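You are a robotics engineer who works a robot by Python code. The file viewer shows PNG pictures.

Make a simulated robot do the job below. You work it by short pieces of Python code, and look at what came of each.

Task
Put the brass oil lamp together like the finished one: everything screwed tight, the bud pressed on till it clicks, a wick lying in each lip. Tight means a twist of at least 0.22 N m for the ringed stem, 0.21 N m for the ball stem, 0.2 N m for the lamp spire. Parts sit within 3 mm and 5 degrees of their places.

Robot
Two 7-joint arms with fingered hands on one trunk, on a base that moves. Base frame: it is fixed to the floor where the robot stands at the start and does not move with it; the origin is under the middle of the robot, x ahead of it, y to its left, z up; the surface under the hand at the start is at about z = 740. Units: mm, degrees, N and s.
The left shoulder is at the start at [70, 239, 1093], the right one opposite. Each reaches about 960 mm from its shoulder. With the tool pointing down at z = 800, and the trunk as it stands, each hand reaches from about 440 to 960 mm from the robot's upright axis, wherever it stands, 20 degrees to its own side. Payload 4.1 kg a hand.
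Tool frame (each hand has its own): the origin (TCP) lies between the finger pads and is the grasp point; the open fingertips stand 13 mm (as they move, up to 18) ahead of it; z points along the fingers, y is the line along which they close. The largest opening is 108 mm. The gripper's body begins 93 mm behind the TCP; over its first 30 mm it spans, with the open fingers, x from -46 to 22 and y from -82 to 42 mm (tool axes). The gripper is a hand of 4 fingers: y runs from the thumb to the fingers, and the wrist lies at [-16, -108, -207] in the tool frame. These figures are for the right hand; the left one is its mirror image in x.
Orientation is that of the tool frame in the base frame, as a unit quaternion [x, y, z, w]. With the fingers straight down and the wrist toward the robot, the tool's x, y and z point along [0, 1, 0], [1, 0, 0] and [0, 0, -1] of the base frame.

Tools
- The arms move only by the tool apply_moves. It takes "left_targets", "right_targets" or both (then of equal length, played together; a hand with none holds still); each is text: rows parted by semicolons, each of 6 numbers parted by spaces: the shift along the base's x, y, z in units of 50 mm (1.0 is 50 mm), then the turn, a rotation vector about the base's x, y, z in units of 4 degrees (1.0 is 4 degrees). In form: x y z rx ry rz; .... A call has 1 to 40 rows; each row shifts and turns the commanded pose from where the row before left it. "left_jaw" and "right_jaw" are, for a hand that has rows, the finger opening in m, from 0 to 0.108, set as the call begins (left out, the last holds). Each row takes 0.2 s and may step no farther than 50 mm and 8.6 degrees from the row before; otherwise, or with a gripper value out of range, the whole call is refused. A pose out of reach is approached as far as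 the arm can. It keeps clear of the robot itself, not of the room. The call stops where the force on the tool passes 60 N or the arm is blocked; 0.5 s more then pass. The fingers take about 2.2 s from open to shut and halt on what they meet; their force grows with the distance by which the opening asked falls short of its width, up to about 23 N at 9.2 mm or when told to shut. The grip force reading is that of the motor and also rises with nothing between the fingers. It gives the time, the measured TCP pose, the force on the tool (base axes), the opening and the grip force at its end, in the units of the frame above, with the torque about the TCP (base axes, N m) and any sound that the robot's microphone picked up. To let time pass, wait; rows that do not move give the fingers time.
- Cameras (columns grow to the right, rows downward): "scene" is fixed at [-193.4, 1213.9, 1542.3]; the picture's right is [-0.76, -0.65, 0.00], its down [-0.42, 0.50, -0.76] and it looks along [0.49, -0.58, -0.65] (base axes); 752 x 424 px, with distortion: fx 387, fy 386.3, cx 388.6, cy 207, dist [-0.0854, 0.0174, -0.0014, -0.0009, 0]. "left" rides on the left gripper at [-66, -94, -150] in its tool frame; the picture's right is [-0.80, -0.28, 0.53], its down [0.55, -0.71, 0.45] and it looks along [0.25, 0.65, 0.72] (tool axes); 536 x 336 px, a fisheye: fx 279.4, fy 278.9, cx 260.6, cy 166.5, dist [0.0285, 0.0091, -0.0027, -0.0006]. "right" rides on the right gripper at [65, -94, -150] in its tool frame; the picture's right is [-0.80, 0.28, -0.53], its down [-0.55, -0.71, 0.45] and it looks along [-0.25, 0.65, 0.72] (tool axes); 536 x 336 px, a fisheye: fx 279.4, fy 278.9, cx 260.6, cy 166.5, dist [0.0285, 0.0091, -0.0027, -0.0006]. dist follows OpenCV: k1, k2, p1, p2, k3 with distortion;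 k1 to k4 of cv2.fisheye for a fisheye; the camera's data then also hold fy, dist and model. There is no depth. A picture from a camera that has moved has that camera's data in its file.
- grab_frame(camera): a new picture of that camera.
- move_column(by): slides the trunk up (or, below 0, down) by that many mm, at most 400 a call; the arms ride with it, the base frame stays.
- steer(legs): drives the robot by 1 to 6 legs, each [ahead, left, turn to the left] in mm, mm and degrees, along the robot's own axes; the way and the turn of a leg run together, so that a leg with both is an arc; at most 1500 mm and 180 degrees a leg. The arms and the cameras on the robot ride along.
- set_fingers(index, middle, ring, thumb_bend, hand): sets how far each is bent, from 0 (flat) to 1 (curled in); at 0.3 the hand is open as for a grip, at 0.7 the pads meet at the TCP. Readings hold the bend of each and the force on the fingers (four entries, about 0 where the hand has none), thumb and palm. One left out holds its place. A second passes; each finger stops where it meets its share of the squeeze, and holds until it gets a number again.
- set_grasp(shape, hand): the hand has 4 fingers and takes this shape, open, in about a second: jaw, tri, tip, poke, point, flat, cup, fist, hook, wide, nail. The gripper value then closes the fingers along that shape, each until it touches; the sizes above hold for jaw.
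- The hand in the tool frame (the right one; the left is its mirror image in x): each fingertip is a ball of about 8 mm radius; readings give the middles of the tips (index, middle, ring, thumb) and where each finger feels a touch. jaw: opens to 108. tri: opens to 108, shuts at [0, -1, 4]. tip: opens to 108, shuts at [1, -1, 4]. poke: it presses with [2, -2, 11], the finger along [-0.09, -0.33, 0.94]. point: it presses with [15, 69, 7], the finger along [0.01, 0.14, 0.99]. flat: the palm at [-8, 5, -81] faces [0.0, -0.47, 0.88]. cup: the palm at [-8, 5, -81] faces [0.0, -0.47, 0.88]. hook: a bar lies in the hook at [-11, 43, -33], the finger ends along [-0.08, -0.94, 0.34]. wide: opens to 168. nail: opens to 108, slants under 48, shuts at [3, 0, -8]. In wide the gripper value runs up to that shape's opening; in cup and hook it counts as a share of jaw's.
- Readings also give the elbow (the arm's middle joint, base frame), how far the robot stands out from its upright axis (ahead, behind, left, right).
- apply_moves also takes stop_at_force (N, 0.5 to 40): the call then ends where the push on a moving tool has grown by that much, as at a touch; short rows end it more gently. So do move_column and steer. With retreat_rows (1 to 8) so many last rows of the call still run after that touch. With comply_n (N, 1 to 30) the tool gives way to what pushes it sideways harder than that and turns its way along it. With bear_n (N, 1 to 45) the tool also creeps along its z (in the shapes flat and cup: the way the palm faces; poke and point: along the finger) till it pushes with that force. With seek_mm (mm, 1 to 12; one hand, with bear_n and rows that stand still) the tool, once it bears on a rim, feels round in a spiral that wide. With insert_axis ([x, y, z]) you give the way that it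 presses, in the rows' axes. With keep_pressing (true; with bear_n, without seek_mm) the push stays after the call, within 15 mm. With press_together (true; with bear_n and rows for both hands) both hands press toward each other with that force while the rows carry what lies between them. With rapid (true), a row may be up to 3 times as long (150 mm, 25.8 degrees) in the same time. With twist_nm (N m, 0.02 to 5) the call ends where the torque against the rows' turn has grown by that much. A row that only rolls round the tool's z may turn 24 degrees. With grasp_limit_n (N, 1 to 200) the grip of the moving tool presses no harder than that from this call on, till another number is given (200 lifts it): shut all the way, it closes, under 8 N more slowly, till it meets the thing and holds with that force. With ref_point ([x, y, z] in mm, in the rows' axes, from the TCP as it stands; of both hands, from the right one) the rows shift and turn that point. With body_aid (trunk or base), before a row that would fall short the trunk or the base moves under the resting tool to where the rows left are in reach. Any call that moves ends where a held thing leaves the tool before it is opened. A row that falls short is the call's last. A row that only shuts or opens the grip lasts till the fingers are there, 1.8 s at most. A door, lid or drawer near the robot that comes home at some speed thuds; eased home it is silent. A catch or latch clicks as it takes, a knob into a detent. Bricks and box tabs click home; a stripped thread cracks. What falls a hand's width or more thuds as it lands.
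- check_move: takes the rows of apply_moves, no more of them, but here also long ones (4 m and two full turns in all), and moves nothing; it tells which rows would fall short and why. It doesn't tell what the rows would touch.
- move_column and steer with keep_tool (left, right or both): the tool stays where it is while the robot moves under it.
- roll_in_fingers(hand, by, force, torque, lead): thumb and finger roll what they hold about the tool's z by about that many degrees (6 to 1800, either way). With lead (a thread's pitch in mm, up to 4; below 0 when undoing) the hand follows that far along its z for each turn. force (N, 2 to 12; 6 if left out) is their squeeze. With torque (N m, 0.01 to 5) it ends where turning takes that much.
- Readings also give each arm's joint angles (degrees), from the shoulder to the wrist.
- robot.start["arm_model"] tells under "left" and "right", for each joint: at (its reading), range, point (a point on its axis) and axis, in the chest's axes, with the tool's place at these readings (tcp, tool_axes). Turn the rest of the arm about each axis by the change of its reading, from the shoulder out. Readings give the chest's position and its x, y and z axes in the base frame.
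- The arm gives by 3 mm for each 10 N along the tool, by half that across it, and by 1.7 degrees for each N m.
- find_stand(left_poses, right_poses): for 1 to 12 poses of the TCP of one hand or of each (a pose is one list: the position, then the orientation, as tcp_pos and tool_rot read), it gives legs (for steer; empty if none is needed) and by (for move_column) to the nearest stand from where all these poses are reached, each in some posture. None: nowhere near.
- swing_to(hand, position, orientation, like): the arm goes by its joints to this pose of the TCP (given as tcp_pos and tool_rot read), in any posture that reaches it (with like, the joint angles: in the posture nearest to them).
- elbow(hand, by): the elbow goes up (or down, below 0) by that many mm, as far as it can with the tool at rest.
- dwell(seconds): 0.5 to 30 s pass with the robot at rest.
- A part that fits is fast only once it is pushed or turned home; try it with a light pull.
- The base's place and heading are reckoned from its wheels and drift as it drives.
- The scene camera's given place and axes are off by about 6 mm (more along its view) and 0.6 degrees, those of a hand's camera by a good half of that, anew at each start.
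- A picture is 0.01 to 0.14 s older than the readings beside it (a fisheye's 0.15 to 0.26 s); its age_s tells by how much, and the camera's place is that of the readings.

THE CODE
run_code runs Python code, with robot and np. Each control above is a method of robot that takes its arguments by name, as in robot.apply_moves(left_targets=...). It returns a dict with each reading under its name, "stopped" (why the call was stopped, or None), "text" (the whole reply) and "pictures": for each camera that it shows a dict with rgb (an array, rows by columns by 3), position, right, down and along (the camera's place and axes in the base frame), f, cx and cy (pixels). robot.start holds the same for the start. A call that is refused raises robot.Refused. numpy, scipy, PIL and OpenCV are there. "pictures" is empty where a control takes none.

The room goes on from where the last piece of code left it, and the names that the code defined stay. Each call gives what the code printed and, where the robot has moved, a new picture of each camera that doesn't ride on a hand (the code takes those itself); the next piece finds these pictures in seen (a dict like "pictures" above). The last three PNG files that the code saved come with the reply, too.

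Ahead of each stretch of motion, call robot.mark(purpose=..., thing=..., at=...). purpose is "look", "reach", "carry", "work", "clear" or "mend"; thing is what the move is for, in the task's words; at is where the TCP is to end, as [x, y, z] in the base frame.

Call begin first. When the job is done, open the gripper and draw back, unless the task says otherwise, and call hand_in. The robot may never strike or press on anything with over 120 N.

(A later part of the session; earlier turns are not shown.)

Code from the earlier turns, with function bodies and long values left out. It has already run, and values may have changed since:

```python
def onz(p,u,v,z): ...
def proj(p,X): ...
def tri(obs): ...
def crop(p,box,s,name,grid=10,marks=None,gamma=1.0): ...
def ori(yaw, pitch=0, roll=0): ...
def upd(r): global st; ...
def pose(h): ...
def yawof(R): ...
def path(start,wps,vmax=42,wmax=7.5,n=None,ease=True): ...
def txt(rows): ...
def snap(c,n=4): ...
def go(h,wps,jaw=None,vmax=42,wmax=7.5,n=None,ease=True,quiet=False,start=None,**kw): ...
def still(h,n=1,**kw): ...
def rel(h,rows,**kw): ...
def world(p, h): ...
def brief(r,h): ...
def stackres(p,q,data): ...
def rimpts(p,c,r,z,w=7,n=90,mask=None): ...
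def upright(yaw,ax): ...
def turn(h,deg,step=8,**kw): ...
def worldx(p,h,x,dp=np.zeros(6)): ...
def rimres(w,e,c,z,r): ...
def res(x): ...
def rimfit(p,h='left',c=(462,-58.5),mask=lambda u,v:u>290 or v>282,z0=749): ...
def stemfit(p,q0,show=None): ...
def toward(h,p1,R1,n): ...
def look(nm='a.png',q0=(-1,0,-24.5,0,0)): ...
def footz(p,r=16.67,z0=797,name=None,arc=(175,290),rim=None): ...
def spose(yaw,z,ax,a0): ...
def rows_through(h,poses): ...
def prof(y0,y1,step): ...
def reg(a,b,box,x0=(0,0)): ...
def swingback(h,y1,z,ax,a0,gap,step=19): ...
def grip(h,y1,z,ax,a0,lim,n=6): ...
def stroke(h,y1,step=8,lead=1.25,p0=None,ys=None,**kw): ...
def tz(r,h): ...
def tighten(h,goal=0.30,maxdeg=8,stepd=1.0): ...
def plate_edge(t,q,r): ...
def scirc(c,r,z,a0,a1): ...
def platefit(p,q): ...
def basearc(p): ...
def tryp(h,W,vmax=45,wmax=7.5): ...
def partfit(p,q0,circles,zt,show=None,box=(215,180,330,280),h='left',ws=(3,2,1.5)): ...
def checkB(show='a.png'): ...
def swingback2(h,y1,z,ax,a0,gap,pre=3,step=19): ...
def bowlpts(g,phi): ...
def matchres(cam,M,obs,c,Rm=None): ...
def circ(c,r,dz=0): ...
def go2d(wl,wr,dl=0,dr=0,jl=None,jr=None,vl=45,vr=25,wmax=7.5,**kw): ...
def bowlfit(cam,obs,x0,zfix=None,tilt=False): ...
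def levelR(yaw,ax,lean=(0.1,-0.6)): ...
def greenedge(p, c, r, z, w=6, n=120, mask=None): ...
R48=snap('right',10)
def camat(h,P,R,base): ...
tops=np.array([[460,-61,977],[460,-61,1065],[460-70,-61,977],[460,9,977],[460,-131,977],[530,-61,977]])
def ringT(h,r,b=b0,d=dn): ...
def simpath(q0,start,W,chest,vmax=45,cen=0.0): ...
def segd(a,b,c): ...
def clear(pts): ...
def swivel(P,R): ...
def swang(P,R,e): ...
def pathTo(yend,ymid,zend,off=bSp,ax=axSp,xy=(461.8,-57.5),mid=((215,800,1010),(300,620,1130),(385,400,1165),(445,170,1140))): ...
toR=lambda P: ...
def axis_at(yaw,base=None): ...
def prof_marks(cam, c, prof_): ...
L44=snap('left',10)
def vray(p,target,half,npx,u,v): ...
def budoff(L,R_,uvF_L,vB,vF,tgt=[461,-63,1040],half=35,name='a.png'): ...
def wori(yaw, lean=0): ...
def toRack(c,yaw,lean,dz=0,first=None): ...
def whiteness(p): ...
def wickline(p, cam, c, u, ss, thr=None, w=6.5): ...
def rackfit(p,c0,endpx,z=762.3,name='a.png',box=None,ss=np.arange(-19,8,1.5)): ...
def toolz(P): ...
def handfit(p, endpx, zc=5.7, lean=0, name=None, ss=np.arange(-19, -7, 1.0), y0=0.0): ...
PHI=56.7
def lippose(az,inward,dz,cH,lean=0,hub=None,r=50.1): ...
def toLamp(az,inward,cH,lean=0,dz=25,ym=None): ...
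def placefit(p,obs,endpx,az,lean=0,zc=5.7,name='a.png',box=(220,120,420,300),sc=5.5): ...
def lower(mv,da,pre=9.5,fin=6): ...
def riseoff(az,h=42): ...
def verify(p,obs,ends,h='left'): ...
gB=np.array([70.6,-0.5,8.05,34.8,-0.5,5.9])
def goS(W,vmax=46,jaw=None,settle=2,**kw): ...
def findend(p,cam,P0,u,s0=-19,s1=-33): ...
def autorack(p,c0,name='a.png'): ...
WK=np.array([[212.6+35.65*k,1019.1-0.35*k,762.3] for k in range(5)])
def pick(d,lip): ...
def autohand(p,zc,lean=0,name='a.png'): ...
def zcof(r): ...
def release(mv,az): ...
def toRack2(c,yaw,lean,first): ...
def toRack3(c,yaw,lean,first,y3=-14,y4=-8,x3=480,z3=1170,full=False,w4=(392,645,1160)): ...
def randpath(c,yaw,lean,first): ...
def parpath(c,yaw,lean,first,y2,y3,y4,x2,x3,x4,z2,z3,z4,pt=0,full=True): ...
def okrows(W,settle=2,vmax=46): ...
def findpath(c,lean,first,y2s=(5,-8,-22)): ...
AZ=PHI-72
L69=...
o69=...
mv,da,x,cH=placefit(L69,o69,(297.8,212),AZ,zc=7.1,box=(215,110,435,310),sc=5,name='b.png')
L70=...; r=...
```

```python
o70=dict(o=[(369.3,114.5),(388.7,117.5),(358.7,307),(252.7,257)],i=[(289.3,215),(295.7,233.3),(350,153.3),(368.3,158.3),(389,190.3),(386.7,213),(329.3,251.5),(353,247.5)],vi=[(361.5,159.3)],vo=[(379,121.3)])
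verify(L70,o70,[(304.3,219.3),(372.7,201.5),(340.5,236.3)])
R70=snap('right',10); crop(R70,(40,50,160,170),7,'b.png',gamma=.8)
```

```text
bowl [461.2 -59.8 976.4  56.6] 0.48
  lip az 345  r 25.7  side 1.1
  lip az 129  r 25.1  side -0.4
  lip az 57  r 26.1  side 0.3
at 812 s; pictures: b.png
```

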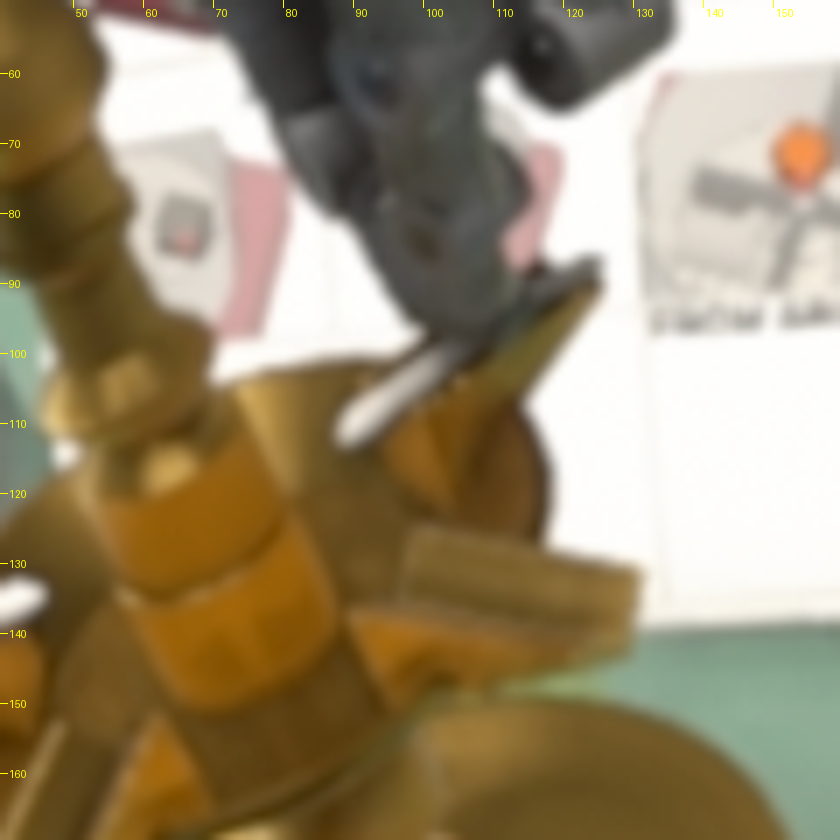

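```python
robot.mark(purpose='clear',thing='wick',at=[513,-77,1034])
o=np.array([np.cos(np.radians(AZ)),np.sin(np.radians(AZ)),0])
r=rel('left',[np.r_[0,0,3],np.r_[0,0,7],o*1+[0,0,12],o*2+[0,0,12],o*1+[0,0,8]],left_jaw=0.015); brief(r,'left')
L71=snap('left',10); crop(L71,(220,120,470,330),4.4,'b.png',gamma=.8)
pc=np.array([0.0,-1.0,3.3])
robot.mark(purpose='reach',thing='wick',at=(WK[3]-wori(0,16).apply(pc)).round(1).tolist())
F3=[(np.array([528,-45,1110.]),ori(-92))]
W=findpath(WK[3]-[0,2,0],16,F3,y2s=(-50,-40,-60))
if W:
    r=goS(W)
    if r:
        L72=snap('left',10); cW,yW=autorack(L72,WK[3]); print(L72['R'].inv().apply(cW-L72['tcp']))
```

```text
t 813.3 [513.1, -79.0, 1035.6] yaw -103.7 F [0.5, 0.0, -0.6] mean None T [0.0, -0.01, -0.04] gap 14.2 grip 0.0 touch None  []
(-50, -10, -8, 495, 480, 390, 1150, 1165, 1155)
t 821.8 [320.6, 1014.2, 797.9] yaw -0.4 F [0.6, 0.3, 0.4] mean [0.03, 0.02, 0.29] T [-0.02, -0.02, -0.01] gap 14.2 grip 0.0 touch None  []
39 [-11.2, 49.6, 35.1, 81.0, 58.6, -58.7, -40.3] [-33.4, 722.7, 972.0]
centre [ 319.5 1013.7  762.3] yaw 0.8 n 16 width 5.4 end off line 0.3
[-10.27227967  -3.12466543  33.96548096]
at 822 s; pictures: scene, b.png, a.png
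```

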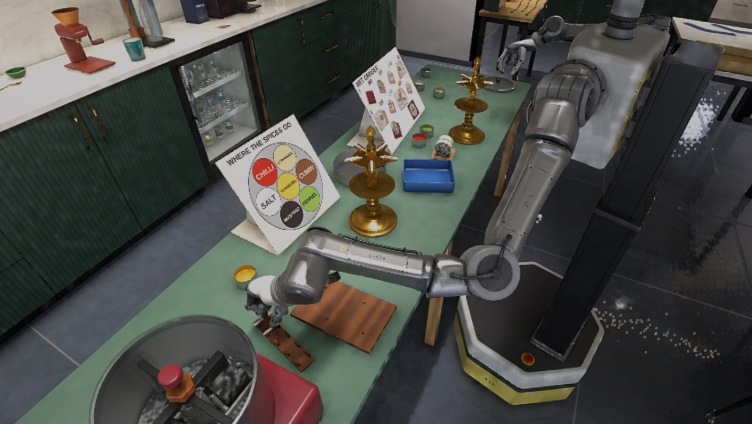

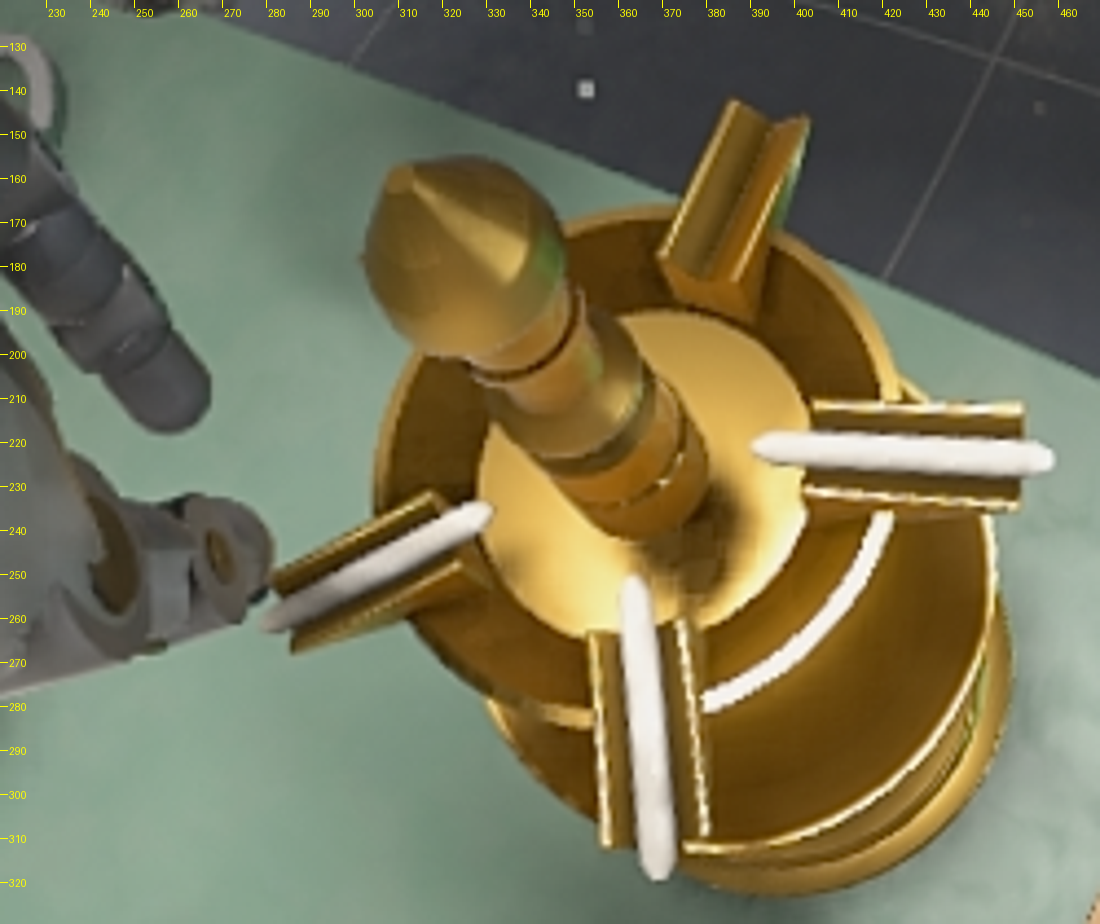

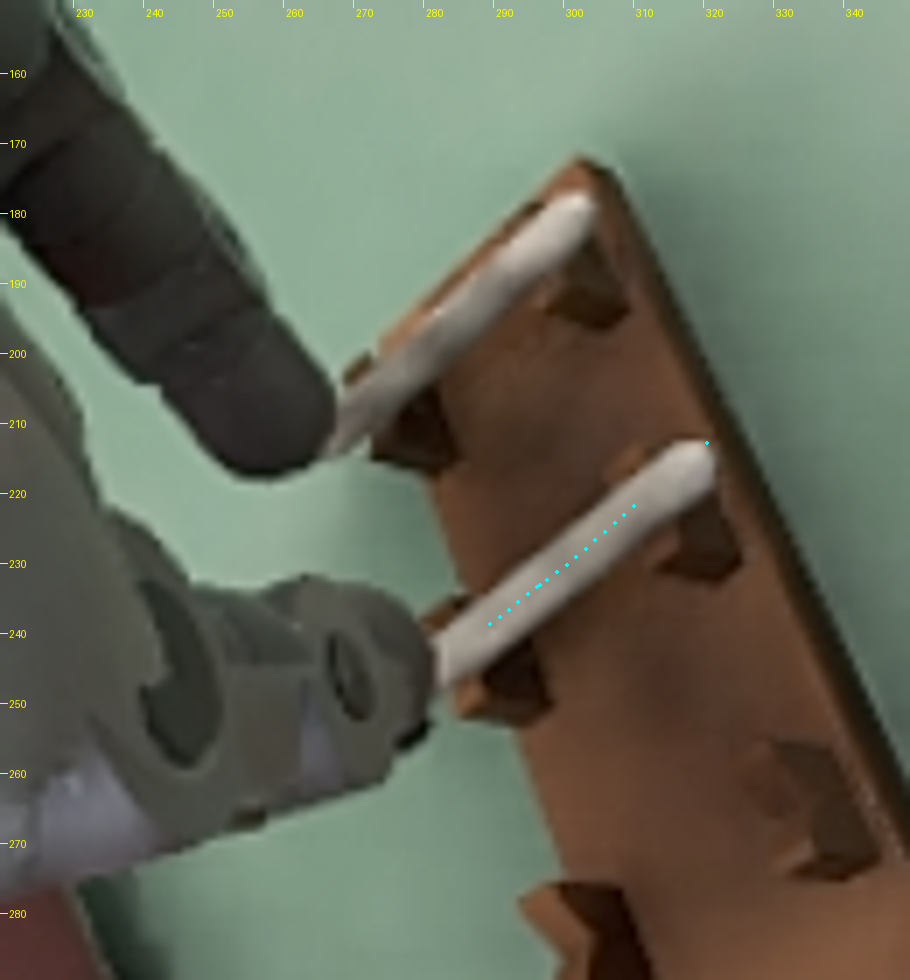

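```python
def pick(d,lip,lim=4):
    p,R=pose('left'); r=go('left',[(p+d,R)],vmax=7,quiet=True,stop_at_force=3); brief(r,'left')
    if r['stopped']: return None
    r=still('left',5,left_jaw=0.0,grasp_limit_n=lim); brief(r,'left')
    robot.mark(purpose='carry',thing='wick',at=lip)
    r=rel('left',[(0,0,2),(0,0,5),(0,0,8),(0,0,10),(0,0,6)]); brief(r,'left'); return r
AZ=PHI+144; p,R=pose('left'); PG=np.array([320.1,1014.5,761.0])-R.apply([0,-1,3.3]); print(PG-p)
r=pick(PG-p,lippose(AZ,True,7,cH,16)[0].round().tolist())
if r:
    L73=snap('left',10); zc=zcof(r); cH,dH,e=autohand(L73,zc,16)
    HUB=np.array([462.3,-58.8,977.5])
    for ym in(-20,-30): 
        W=toLamp(AZ,True,cH,16,dz=17,ym=ym); print(ym,tryp('left',W,46)); 
    print([(w_[0].round().tolist(),round(yawof(w_[1]))) for w_ in W])
```

```text
[  0.31360149  -0.61335269 -33.67605219]
t 823.9 [320.8, 1015.6, 763.5] yaw -0.4 F [-0.2, 0.3, -0.2] mean None T [-0.02, -0.01, 0.03] gap 14.2 grip 0.0 touch None  []
t 825.7 [321.7, 1015.7, 763.8] yaw -0.4 F [-1.0, -0.3, -0.3] mean [-0.2, -0.02, 0.18] T [-0.01, 0.01, 0.0] gap 0.0 grip 3.6 touch [[-0.8, 1.5, 3.1], None, None, [-0.6, -4.5, 4.3]]  []
t 827.4 [321.4, 1014.3, 792.6] yaw -0.4 F [-0.8, -0.8, 0.3] mean None T [0.0, -0.03, 0.03] gap 0.0 grip 4.3 touch [[-1.1, 2.8, 3.8], None, None, [-0.8, -4.2, 4.0]]  []
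end px [289.5 204.1]
in hand centre [-0.6  1.1  4.1] yaw off -6.0 n 10 side at mean 0.5
-20 38 rows: every row is in reach
-30 38 rows: every row is in reach
[([323.0, 996.0, 873.0], -1), ([321.0, 860.0, 1020.0], -10), ([395.0, 640.0, 1165.0], -22), ([485.0, 380.0, 1175.0], -31), ([414.0, 150.0, 1150.0], -49), ([391.0, -69.0, 1103.0], -67), ([407.0, -78.0, 1043.0], -70), ([414.0, -75.0, 998.0], -70)]
at 827 s; pictures: scene, a.png
```

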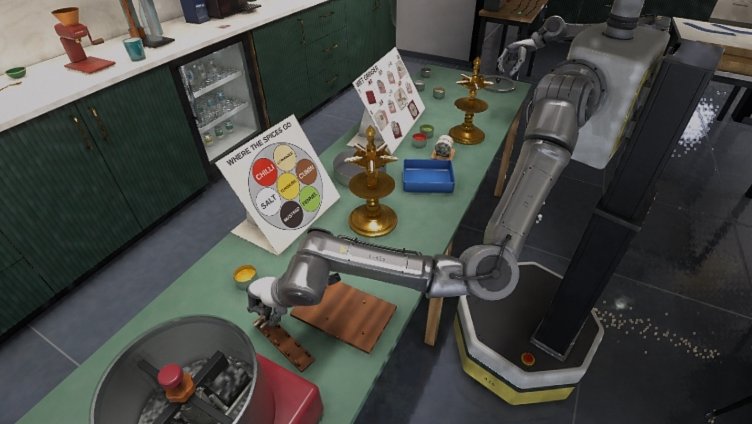

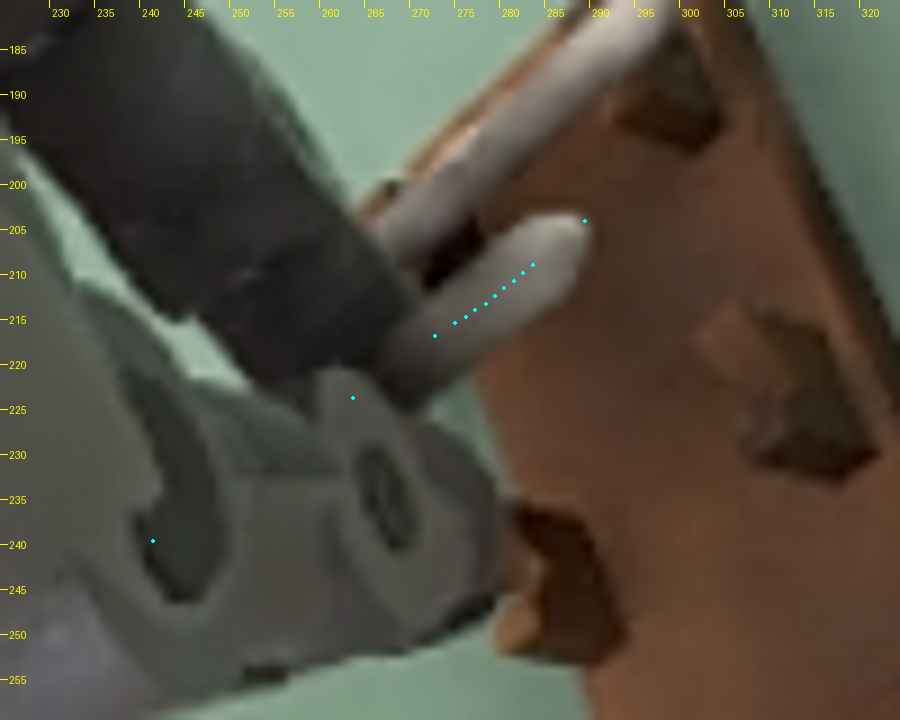

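```python
cH=np.array([-0.6,-0.2,4.0])
r=goS(toLamp(AZ,True,cH,16,dz=19,ym=-25))
if r:
    L74=snap('left',10); R71=snap('right',10)
    crop(L74,(170,150,370,336),5.5,'a.png',gamma=.8); crop(R71,(0,0,200,220),4.5,'b.png',gamma=.8)
```

```text
t 836.8 [414.0, -76.8, 1003.4] yaw -70.2 F [-0.1, -0.1, 1.2] mean [-0.06, -0.03, 0.21] T [-0.03, 0.03, -0.01] gap 0.0 grip 3.3 touch [[-0.6, 1.8, 3.5], None, None, [-1.4, -3.5, 2.8]]  []
40 [82.5, 11.0, -76.6, 112.0, 40.1, -73.7, 46.8] [402.5, 357.2, 1159.2]
at 837 s; pictures: scene, a.png, b.png
```

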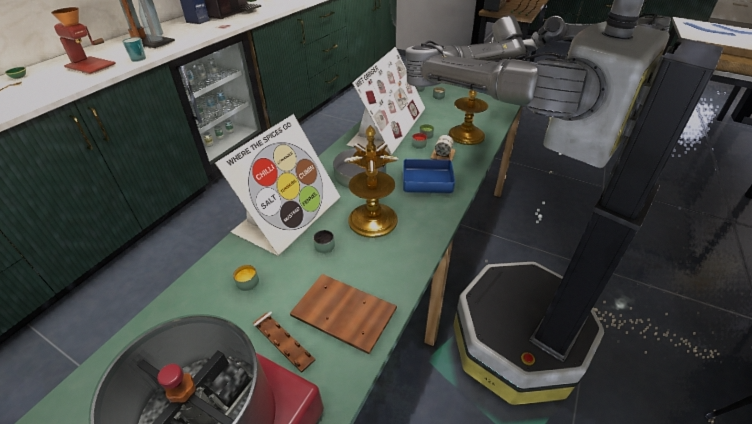

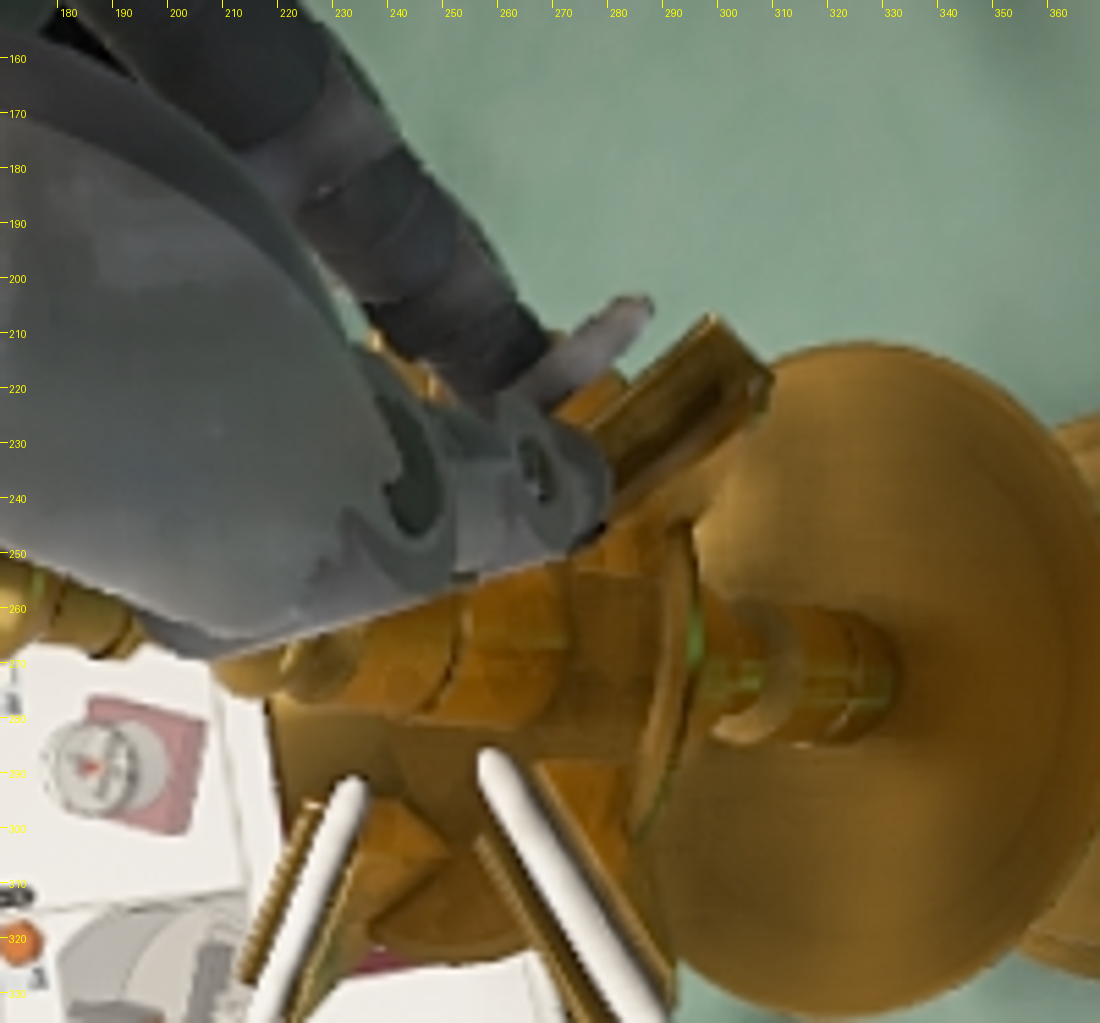

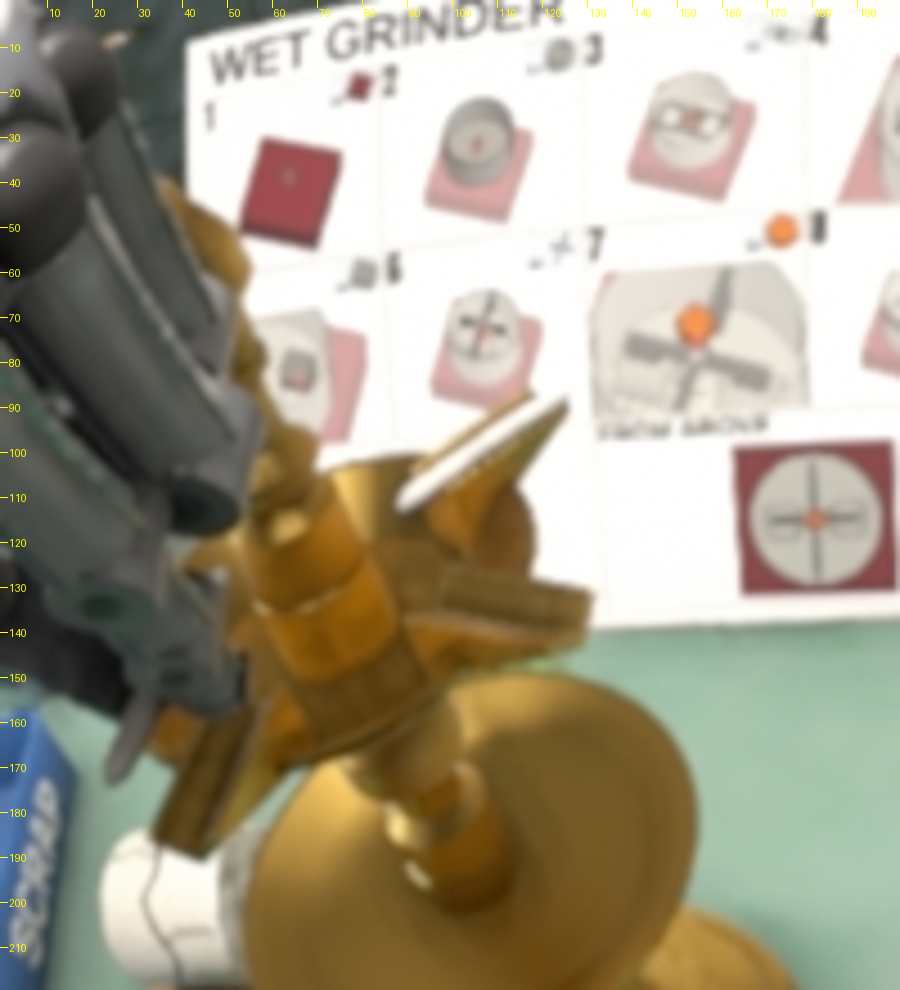

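```python
o74=dict(o=[(299.3,206.7),(214,327.7)],i=[(257,301.5),(267.5,288.5),(226.5,295.5)],vo=[(310.3,218.3)])
wl=world(L74,'left'); xl,e=bowlfit(wl,o74,np.r_[HUB,PHI]); print(xl.round(1),e)
oR=dict(o=[(32.7,186.3),(45,190.3),(131.5,131),(129.3,142.7),(117.3,86.5),(126,90)],i=[(89.3,136.3),(98,125.7),(91,103.3)])
wr=world(R71,'right'); xr,e=bowlfit(wr,oR,np.r_[461,-63,978,PHI]); print(xr.round(1),e)
def shifted(w,x): q=dict(w); q['position']=w['position']-x[:3]; return q
E,err=tri([(shifted(wl,xl),288.0,205.0),(shifted(wr,xr),24.2,173)]); a=np.radians(xl[3]+144); u=np.array([np.cos(a),np.sin(a),0]); v=np.array([-u[1],u[0],0])
print('outer end: r %.1f side %.1f z %.1f'%(E@u,E@v,E[2]),err)
c=L74['tcp']+L74['R'].apply([-1,-0.8,3.3])-xl[:3]; print('pinch: r %.1f side %.1f z %.1f'%(c@u,c@v,c[2]))
M=bowlpts(gB,xl[3]); mk=np.concatenate([proj(wl,xl[:3]+v_) for v_ in M.values()]+[proj(wl,circ(xl[:3],12.8))])
crop(L74,(200,180,340,336),6.5,'a.png',gamma=.7,marks=mk)
M=bowlpts(gB,xr[3]); mk=np.concatenate([proj(wr,xr[:3]+v_) for v_ in M.values()]+[proj(wr,circ(xr[:3],12.8))])
crop(R71,(0,75,140,205),7,'b.png',gamma=.7,marks=mk)
```

```text
[463.8 -58.  977.9  57. ] 0.5274651151109234
[462.5 -61.8 979.3  55.9] 1.1733728274801736
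outer end: r 75.8 side -0.4 z 21.1 [np.float64(0.5103826143834804), np.float64(0.5103826143834758)]
pinch: r 53.2 side -0.9 z 22.0
at 837 s; pictures: a.png, b.png
```

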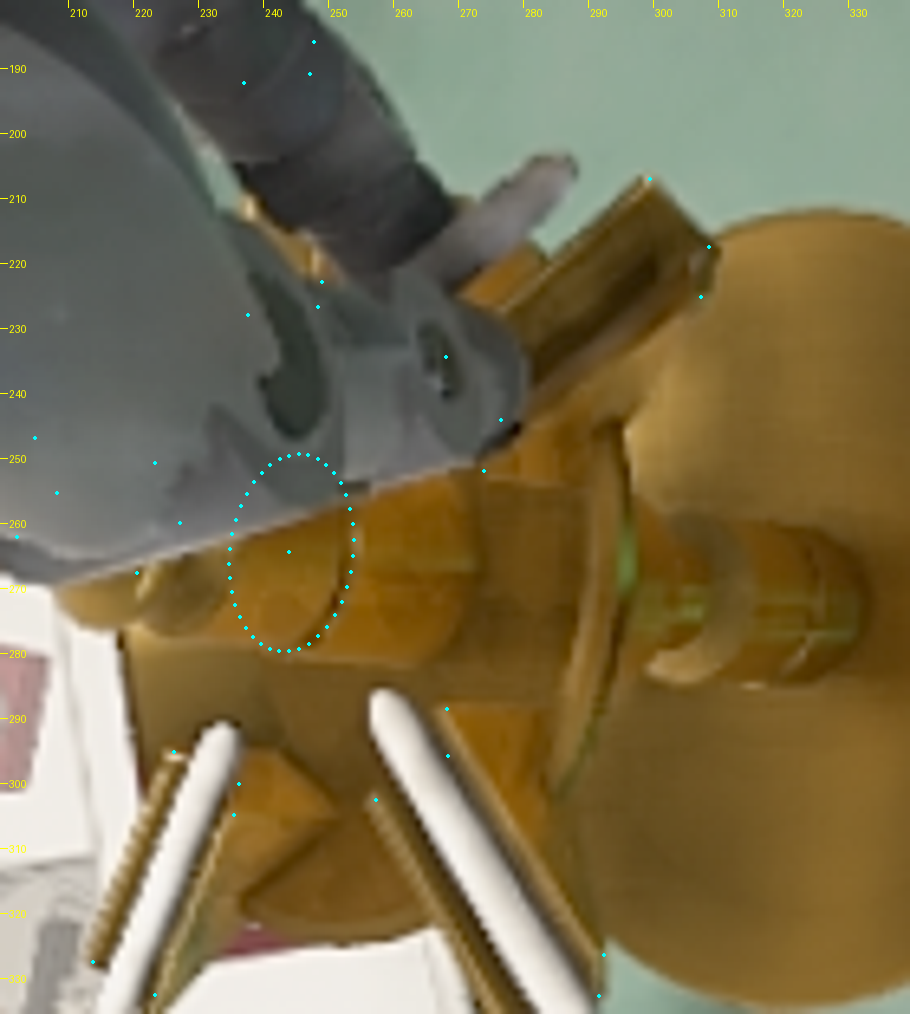

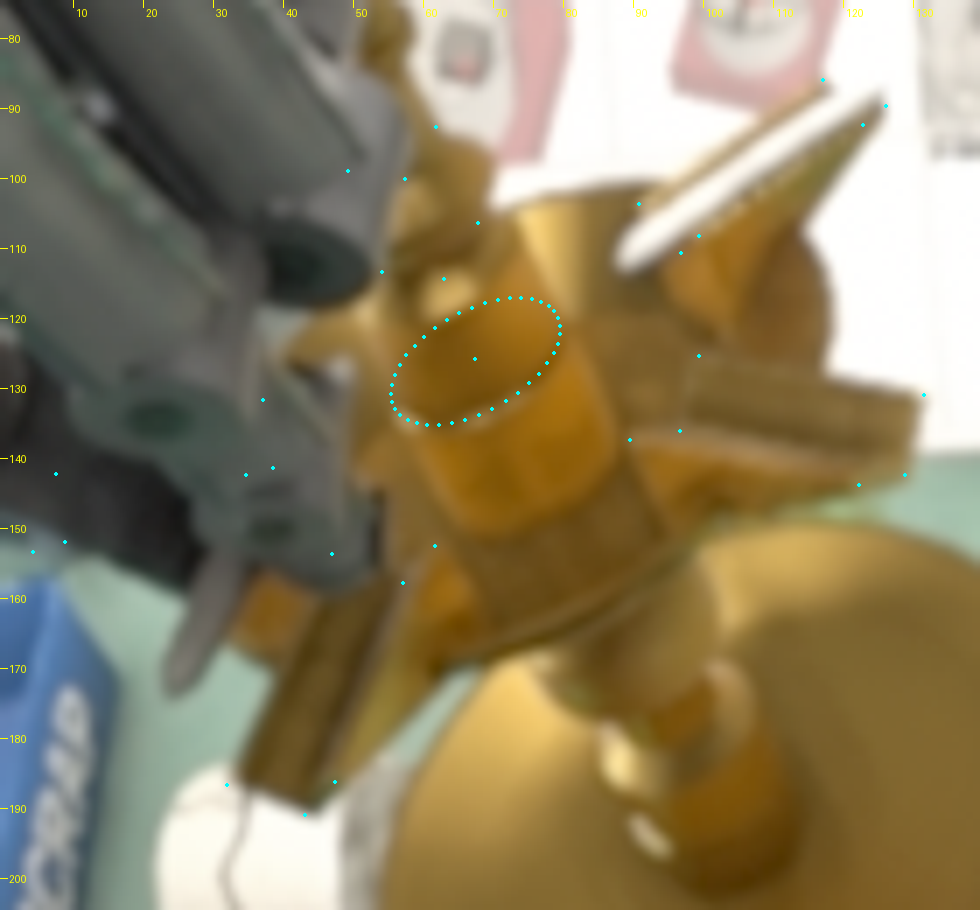

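```python
mv=0.6*v+0.2*u-[0,0,22.0]
r=lower(mv,0,pre=12,fin=7)
L75=snap('left',10); R72=snap('right',10)
crop(L75,(200,170,340,336),6,'a.png',gamma=.7); crop(R72,(0,75,140,205),7,'b.png',gamma=.7)
```

```text
t 838.9 [414.4, -76.7, 990.8] yaw -70.2 F [-0.8, 0.2, 1.1] mean None T [0.02, 0.01, -0.01] gap 0.0 grip 3.8 touch [[-1.5, 2.3, 4.8], None, None, [-1.5, -5.0, 3.5]] stopped in row 8 (left hand): the force on the tool changed by as much as was asked; the commanded pose now lies on the row's line, as far along as the tool got []
at 839 s; pictures: scene, a.png, b.png
```

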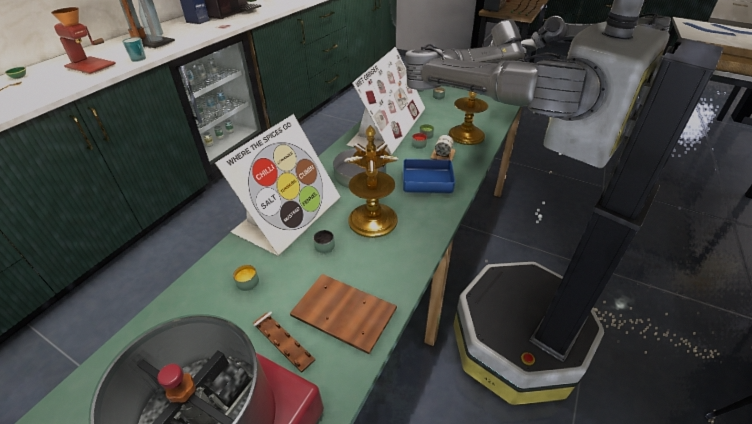

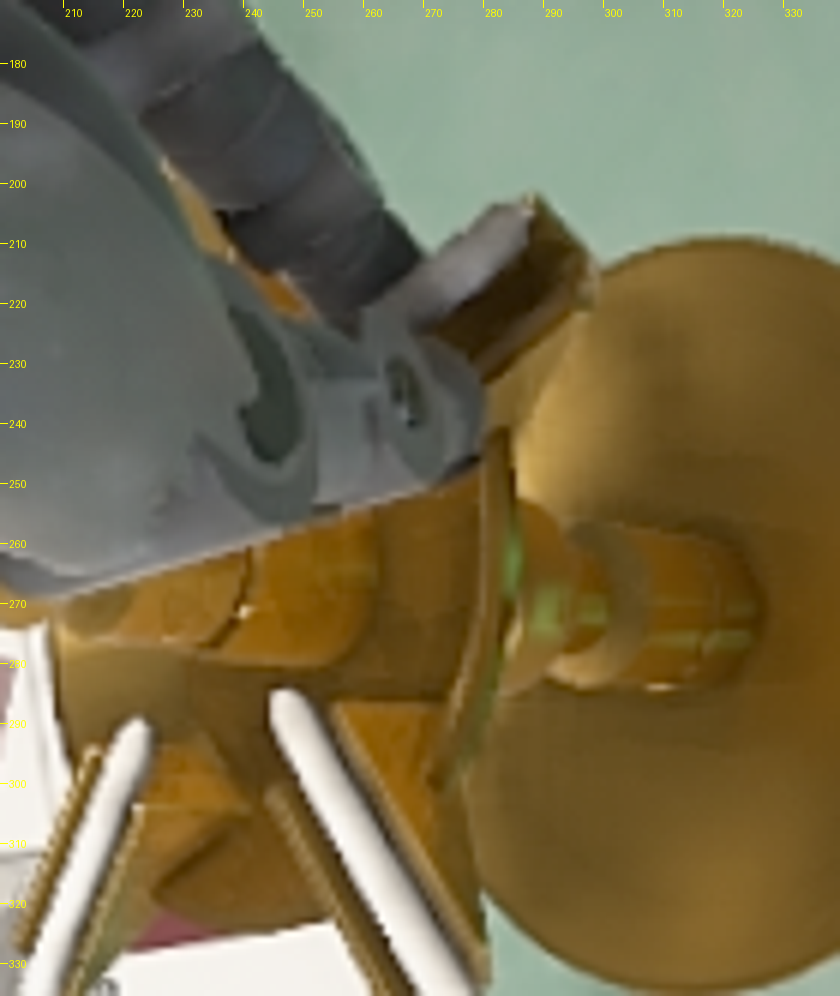

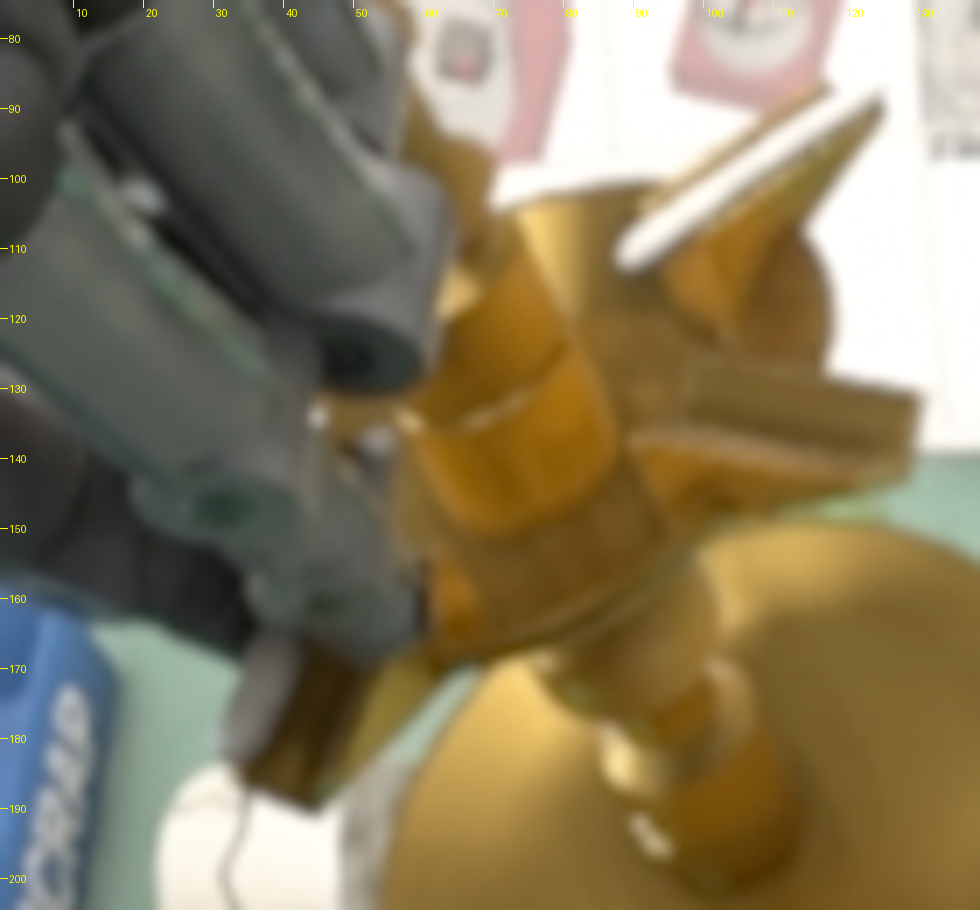

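```python
o75=dict(o=[(288.5,201.5),(280.7,329)],i=[(245,300.5),(255.3,287),(215,294),(222.5,303.7)],vo=[(298.7,213.7)])
o75['i']=o75['i'][:3]
wl=world(L75,'left'); xl,e=bowlfit(wl,o75,np.r_[HUB,PHI]); print(xl.round(1),e)
E,err=tri([(shifted(wl,xl),287.7,204.7),(shifted(world(R72,'right'),xr),32.7,184.3)])
print('outer end: r %.1f side %.1f z %.1f'%(E@u,E@v,E[2]),err)
c=L75['tcp']+L75['R'].apply([-1.3,-1.2,3.8])-xl[:3]; print('pinch: r %.1f side %.1f z %.1f'%(c@u,c@v,c[2]))
mv=(76.1-E@u)*u-0.5*(E@v+c@v)*v; print(mv)
if release(mv,AZ):
    L76=snap('left',10); R73=snap('right',10); crop(L76,(220,170,380,336),6,'a.png',gamma=.8); crop(R73,(0,75,140,205),7,'b.png',gamma=.7)
```

```text
[462.1 -58.2 978.8  56.8] 0.5898252154639229
outer end: r 75.0 side -0.6 z 8.3 [np.float64(0.31235435738016704), np.float64(0.3123543573801776)]
pinch: r 51.3 side -0.8 z 7.9
[-0.75989695 -1.06155395  0.        ]
t 840.0 [413.0, -76.3, 990.6] yaw -70.2 F [0.3, -0.1, 1.0] mean None T [0.01, -0.04, -0.04] gap 0.0 grip 3.9 touch [[-0.5, 1.7, 3.7], None, None, [-1.2, -3.8, 4.7]]  []
t 842.5 [413.0, -76.3, 990.5] yaw -70.2 F [0.0, -0.4, -0.1] mean [-0.07, -0.14, 0.18] T [-0.03, 0.02, 0.01] gap 14.9 grip 0.1 touch None  []
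t 843.9 [409.3, -78.7, 1035.3] yaw -70.2 F [0.1, -0.5, -0.3] mean None T [0.02, -0.03, -0.03] gap 14.9 grip 0.0 touch None  []
at 844 s; pictures: scene, a.png, b.png
```

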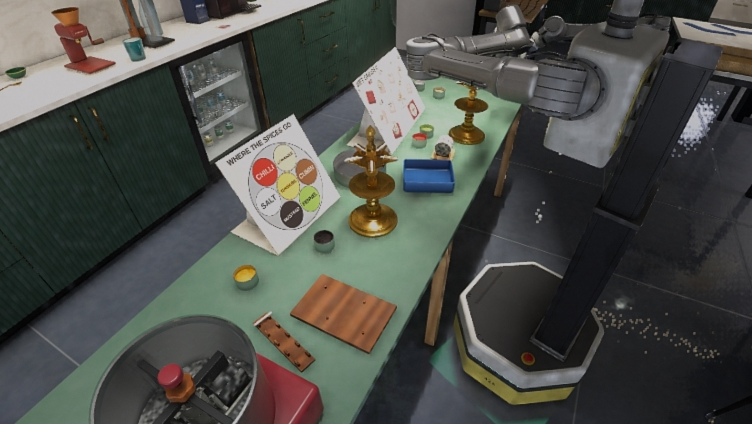

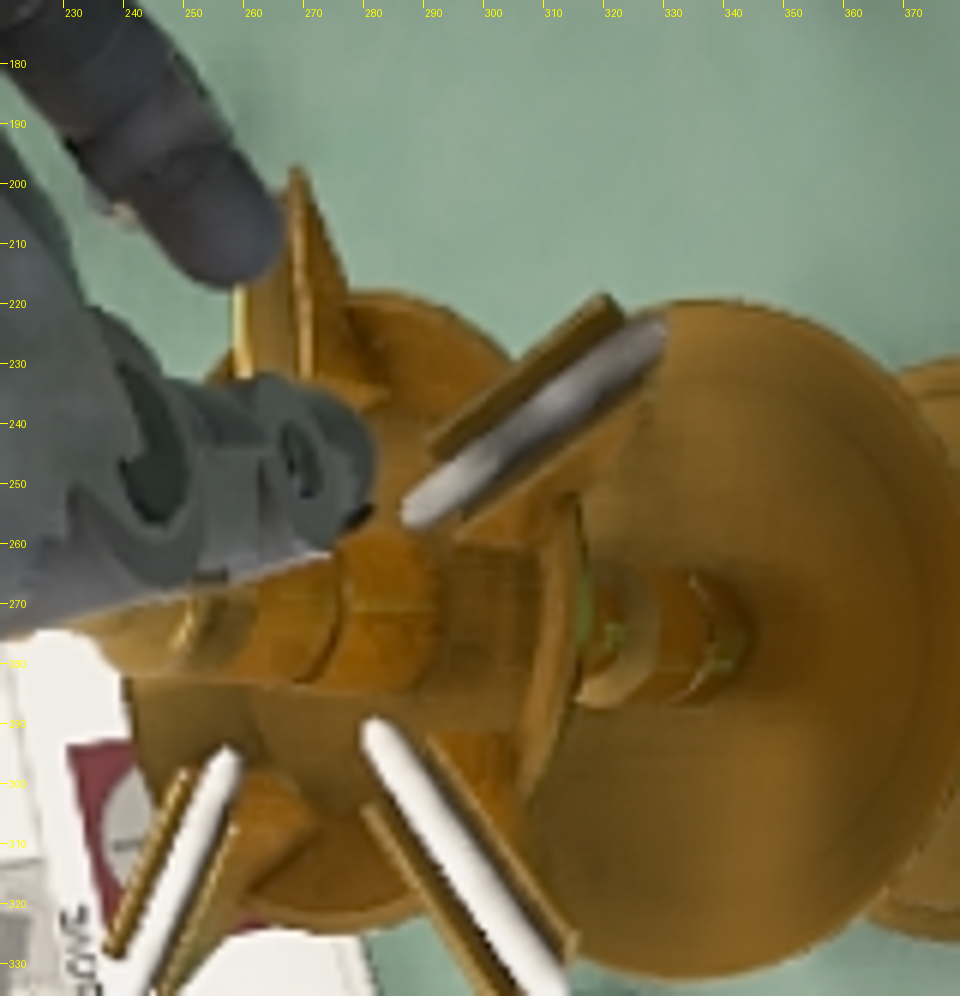

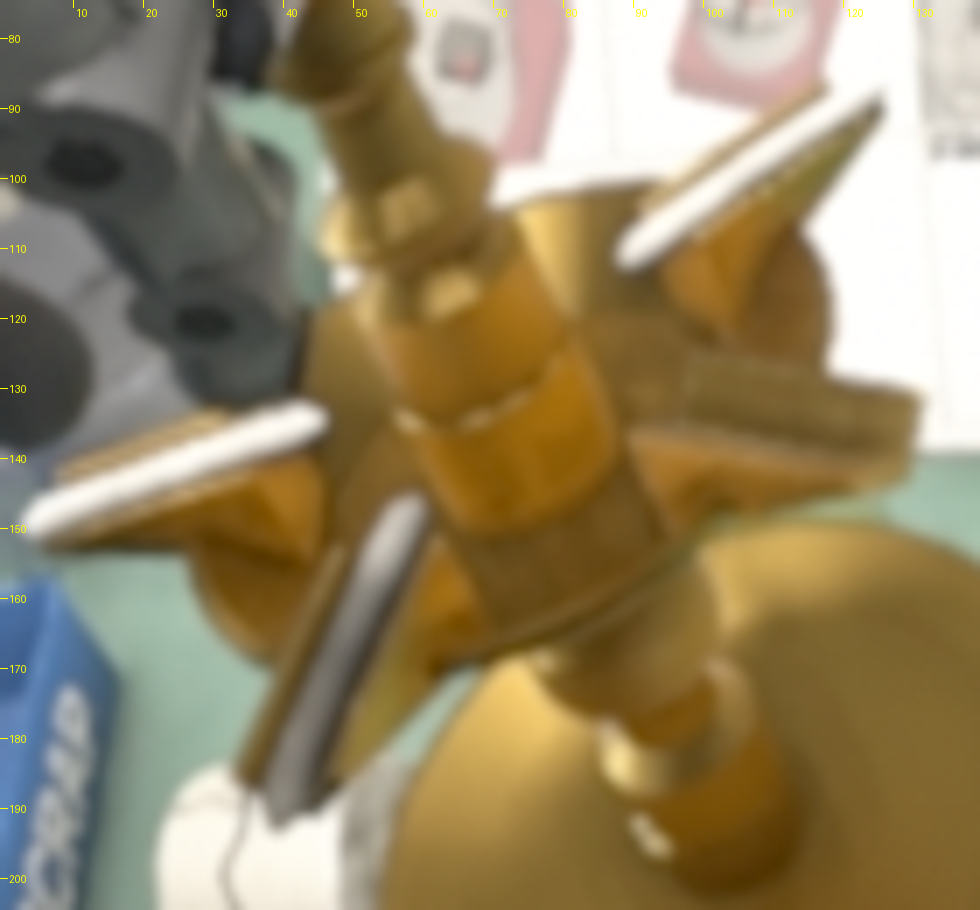

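```python
o76=dict(o=[(320.3,218.7),(269,197),(315.3,326),(237.7,328)],i=[(290.3,243),(270.3,232),(280.5,304.5),(291,292),(250.5,298)])
verify(L76,o76,[(330,223),(286.8,256.7),(281,289.3),(257.7,293.7)])
pr,Rr=pose('right'); PR=pr+[-28,-72,18]
print(proj(camat('right',PR,Rr,R48),tops).round().tolist(),tryp('right',[(PR,Rr)],15))
F4=[(np.array([405,-30,1110.]),wori(-62,12))]
W=findpath(WK[4]-[0,3.5,1.3],16,F4,y2s=(-35,-25,-45))
if W:
    a=np.r_[path(pose('left'),W,46,7.5)[0],np.zeros((2,6))]; b=path(pose('right'),[(PR,Rr)],12,7.5)[0]; b=np.r_[b,np.zeros((len(a)-len(b),6))]
    s=robot.check_move(left_targets=txt(a),right_targets=txt(b))['text'].split('\n')[0]; print(len(a),s)
    if 'every' in s:
        robot.mark(purpose='reach',thing='wick',at=(W[-1][0]-[0,0,32]).round(1).tolist())
        r=upd(robot.apply_moves(left_targets=txt(a),right_targets=txt(b))); brief(r,'left'); brief(r,'right'); print(r['left_joint angles'])
        L77=snap('left',10); cW,yW=autorack(L77,WK[4]-[0,3,1.3]); print(L77['R'].inv().apply(cW-L77['tcp']))
        R74=snap('right',10); crop(R74,(0,0,200,280),3.6,'b.png',gamma=.8)
```

```text
bowl [463.5 -58.1 980.   56.8] 0.3
  lip az 201  r 76.7  side -0.5
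  lip az 201  r 25.9  side -0.6
  lip az 129  r 24.7  side 0.7
  lip az 57  r 25.3  side -0.4
[[47.0, 116.0], [16.0, 48.0], [7.0, 159.0], [15.0, 109.0], [88.0, 124.0], [82.0, 82.0]] 8 rows: right hand would fall short: row 5, 6, 7 (row 5: joint 7 at its end (1 is at the shoulder); short by 8.0 mm and 1.0 degrees; another posture of the ar
(-35, -10, -8, 495, 480, 390, 1150, 1165, 1155)
37 right hand would fall short: row 5, 6, 7, 8 (row 5: joint 7 at its end (1 is at the shoulder); short by 5.0 mm and 1.0 degrees; another posture of the arm reaches the last pose; with body_aid the robot looks for a place from which the rows are in reach)
at 844 s; pictures: scene
```

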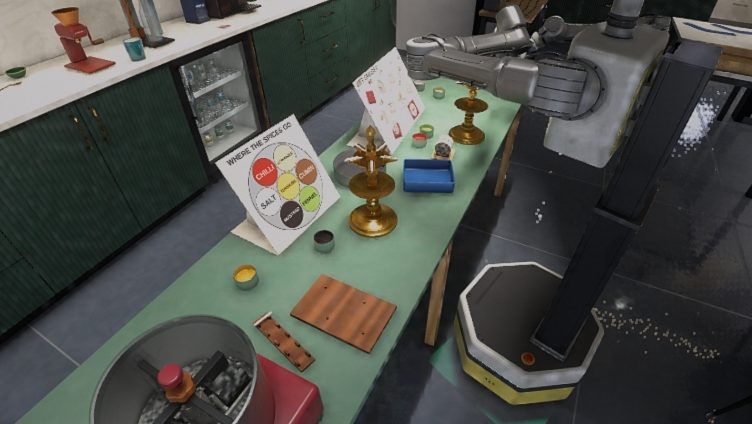

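```python
cand=[]
for C in[(285,-320,1150),(270,-310,1150),(300,-340,1150),(260,-300,1140),(290,-330,1130)]:
  for yw,pt,rl in[(-8,0,30),(-12,0,32),(-8,0,25),(-5,0,25),(-14,0,36),(-5,-8,30)]:
    R=ori(yw,pt,rl); P=np.array(C)-R.apply([65,-94,-150]); uv=proj(camat('right',P,R,R48),tops)
    m=min(uv[:,0].min(),uv[:,1].min())
    if m>8 and 'every' in tryp('right',[(P,R)],12): cand.append((round(m),C,(yw,pt,rl),P,R)); print(cand[-1][:3],P.round(),round(np.linalg.norm(np.array(C)-[370,-222,1130])))
```

```text
(11, (285, -320, 1150), (-8, 0, 30)) [ 381. -315.  988.] 131
(23, (285, -320, 1150), (-5, -8, 30)) [ 357. -308.  976.] 131
(25, (270, -310, 1150), (-8, 0, 30)) [ 366. -305.  988.] 135
(15, (270, -310, 1150), (-12, 0, 32)) [ 367. -306.  988.] 135
(19, (270, -310, 1150), (-5, 0, 25)) [ 364. -314.  987.] 135
(20, (270, -310, 1150), (-14, 0, 36)) [ 370. -298.  990.] 135
(14, (270, -310, 1150), (-5, -8, 30)) [ 342. -298.  976.] 135
(11, (300, -340, 1150), (-5, -8, 30)) [ 372. -328.  976.] 139
(31, (260, -300, 1140), (-8, 0, 30)) [ 356. -295.  978.] 135
(20, (260, -300, 1140), (-12, 0, 32)) [ 357. -296.  978.] 135
(11, (260, -300, 1140), (-8, 0, 25)) [ 354. -309.  977.] 135
(26, (260, -300, 1140), (-14, 0, 36)) [ 360. -288.  980.] 135
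(9, (290, -330, 1130), (-5, -8, 30)) [ 362. -318.  956.] 134
at 844 s; pictures: scene
```

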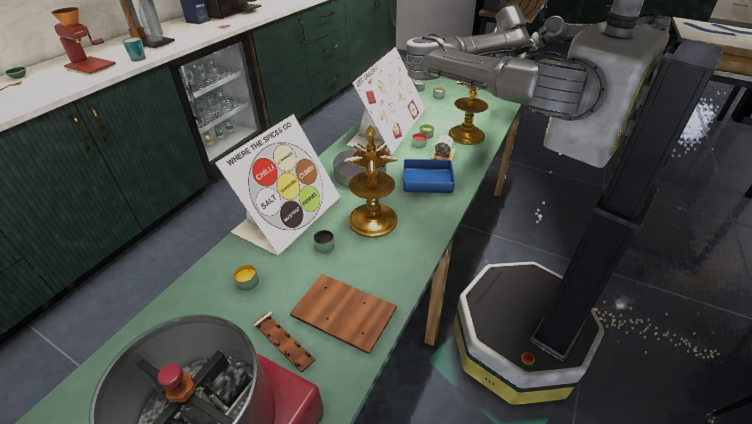

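```python
PR,RR_=cand[2][3],cand[2][4]
a=np.r_[path(pose('left'),W,46,7.5)[0],np.zeros((2,6))]; b=path(pose('right'),[(PR,RR_)],12,7.5)[0]; b=np.r_[b,np.zeros((len(a)-len(b),6))]
s=robot.check_move(left_targets=txt(a),right_targets=txt(b))['text'].split('\n')[0]; print(len(a),s)
if 'every' in s:
    robot.mark(purpose='reach',thing='wick',at=(W[-1][0]-[0,0,32]).round(1).tolist())
    r=upd(robot.apply_moves(left_targets=txt(a),right_targets=txt(b))); brief(r,'left'); brief(r,'right'); print(r['left_joint angles'])
    L77=snap('left',10); cW,yW=autorack(L77,WK[4]-[0,3,1.3]); print(L77['R'].inv().apply(cW-L77['tcp']))
    R74=snap('right',10); crop(R74,(0,0,200,280),3.6,'b.png',gamma=.8)
```

```text
37 every row is in reach
t 852.2 [356.3, 1012.4, 795.2] yaw -0.5 F [-0.5, -0.7, 0.0] mean [0.14, -0.2, -0.12] T [-0.01, -0.03, -0.01] gap 14.9 grip 0.1 touch None  []
t 852.2 [363.2, -303.5, 989.1] yaw -7.9 F [1.1, 0.1, -0.1] mean [0.15, -0.22, -0.18] T [0.03, -0.01, 0.01] gap 27.9 grip 0.1 touch None  []
[10.2, 96.0, -64.6, 80.0, 81.6, 5.1, 5.0]
centre [ 356.4 1014.2  761. ] yaw -0.2 n 16 width 5.4 end off line 0.7
[-7.67186617 -1.85312641 33.32736881]
at 852 s; pictures: scene, a.png, b.png
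```

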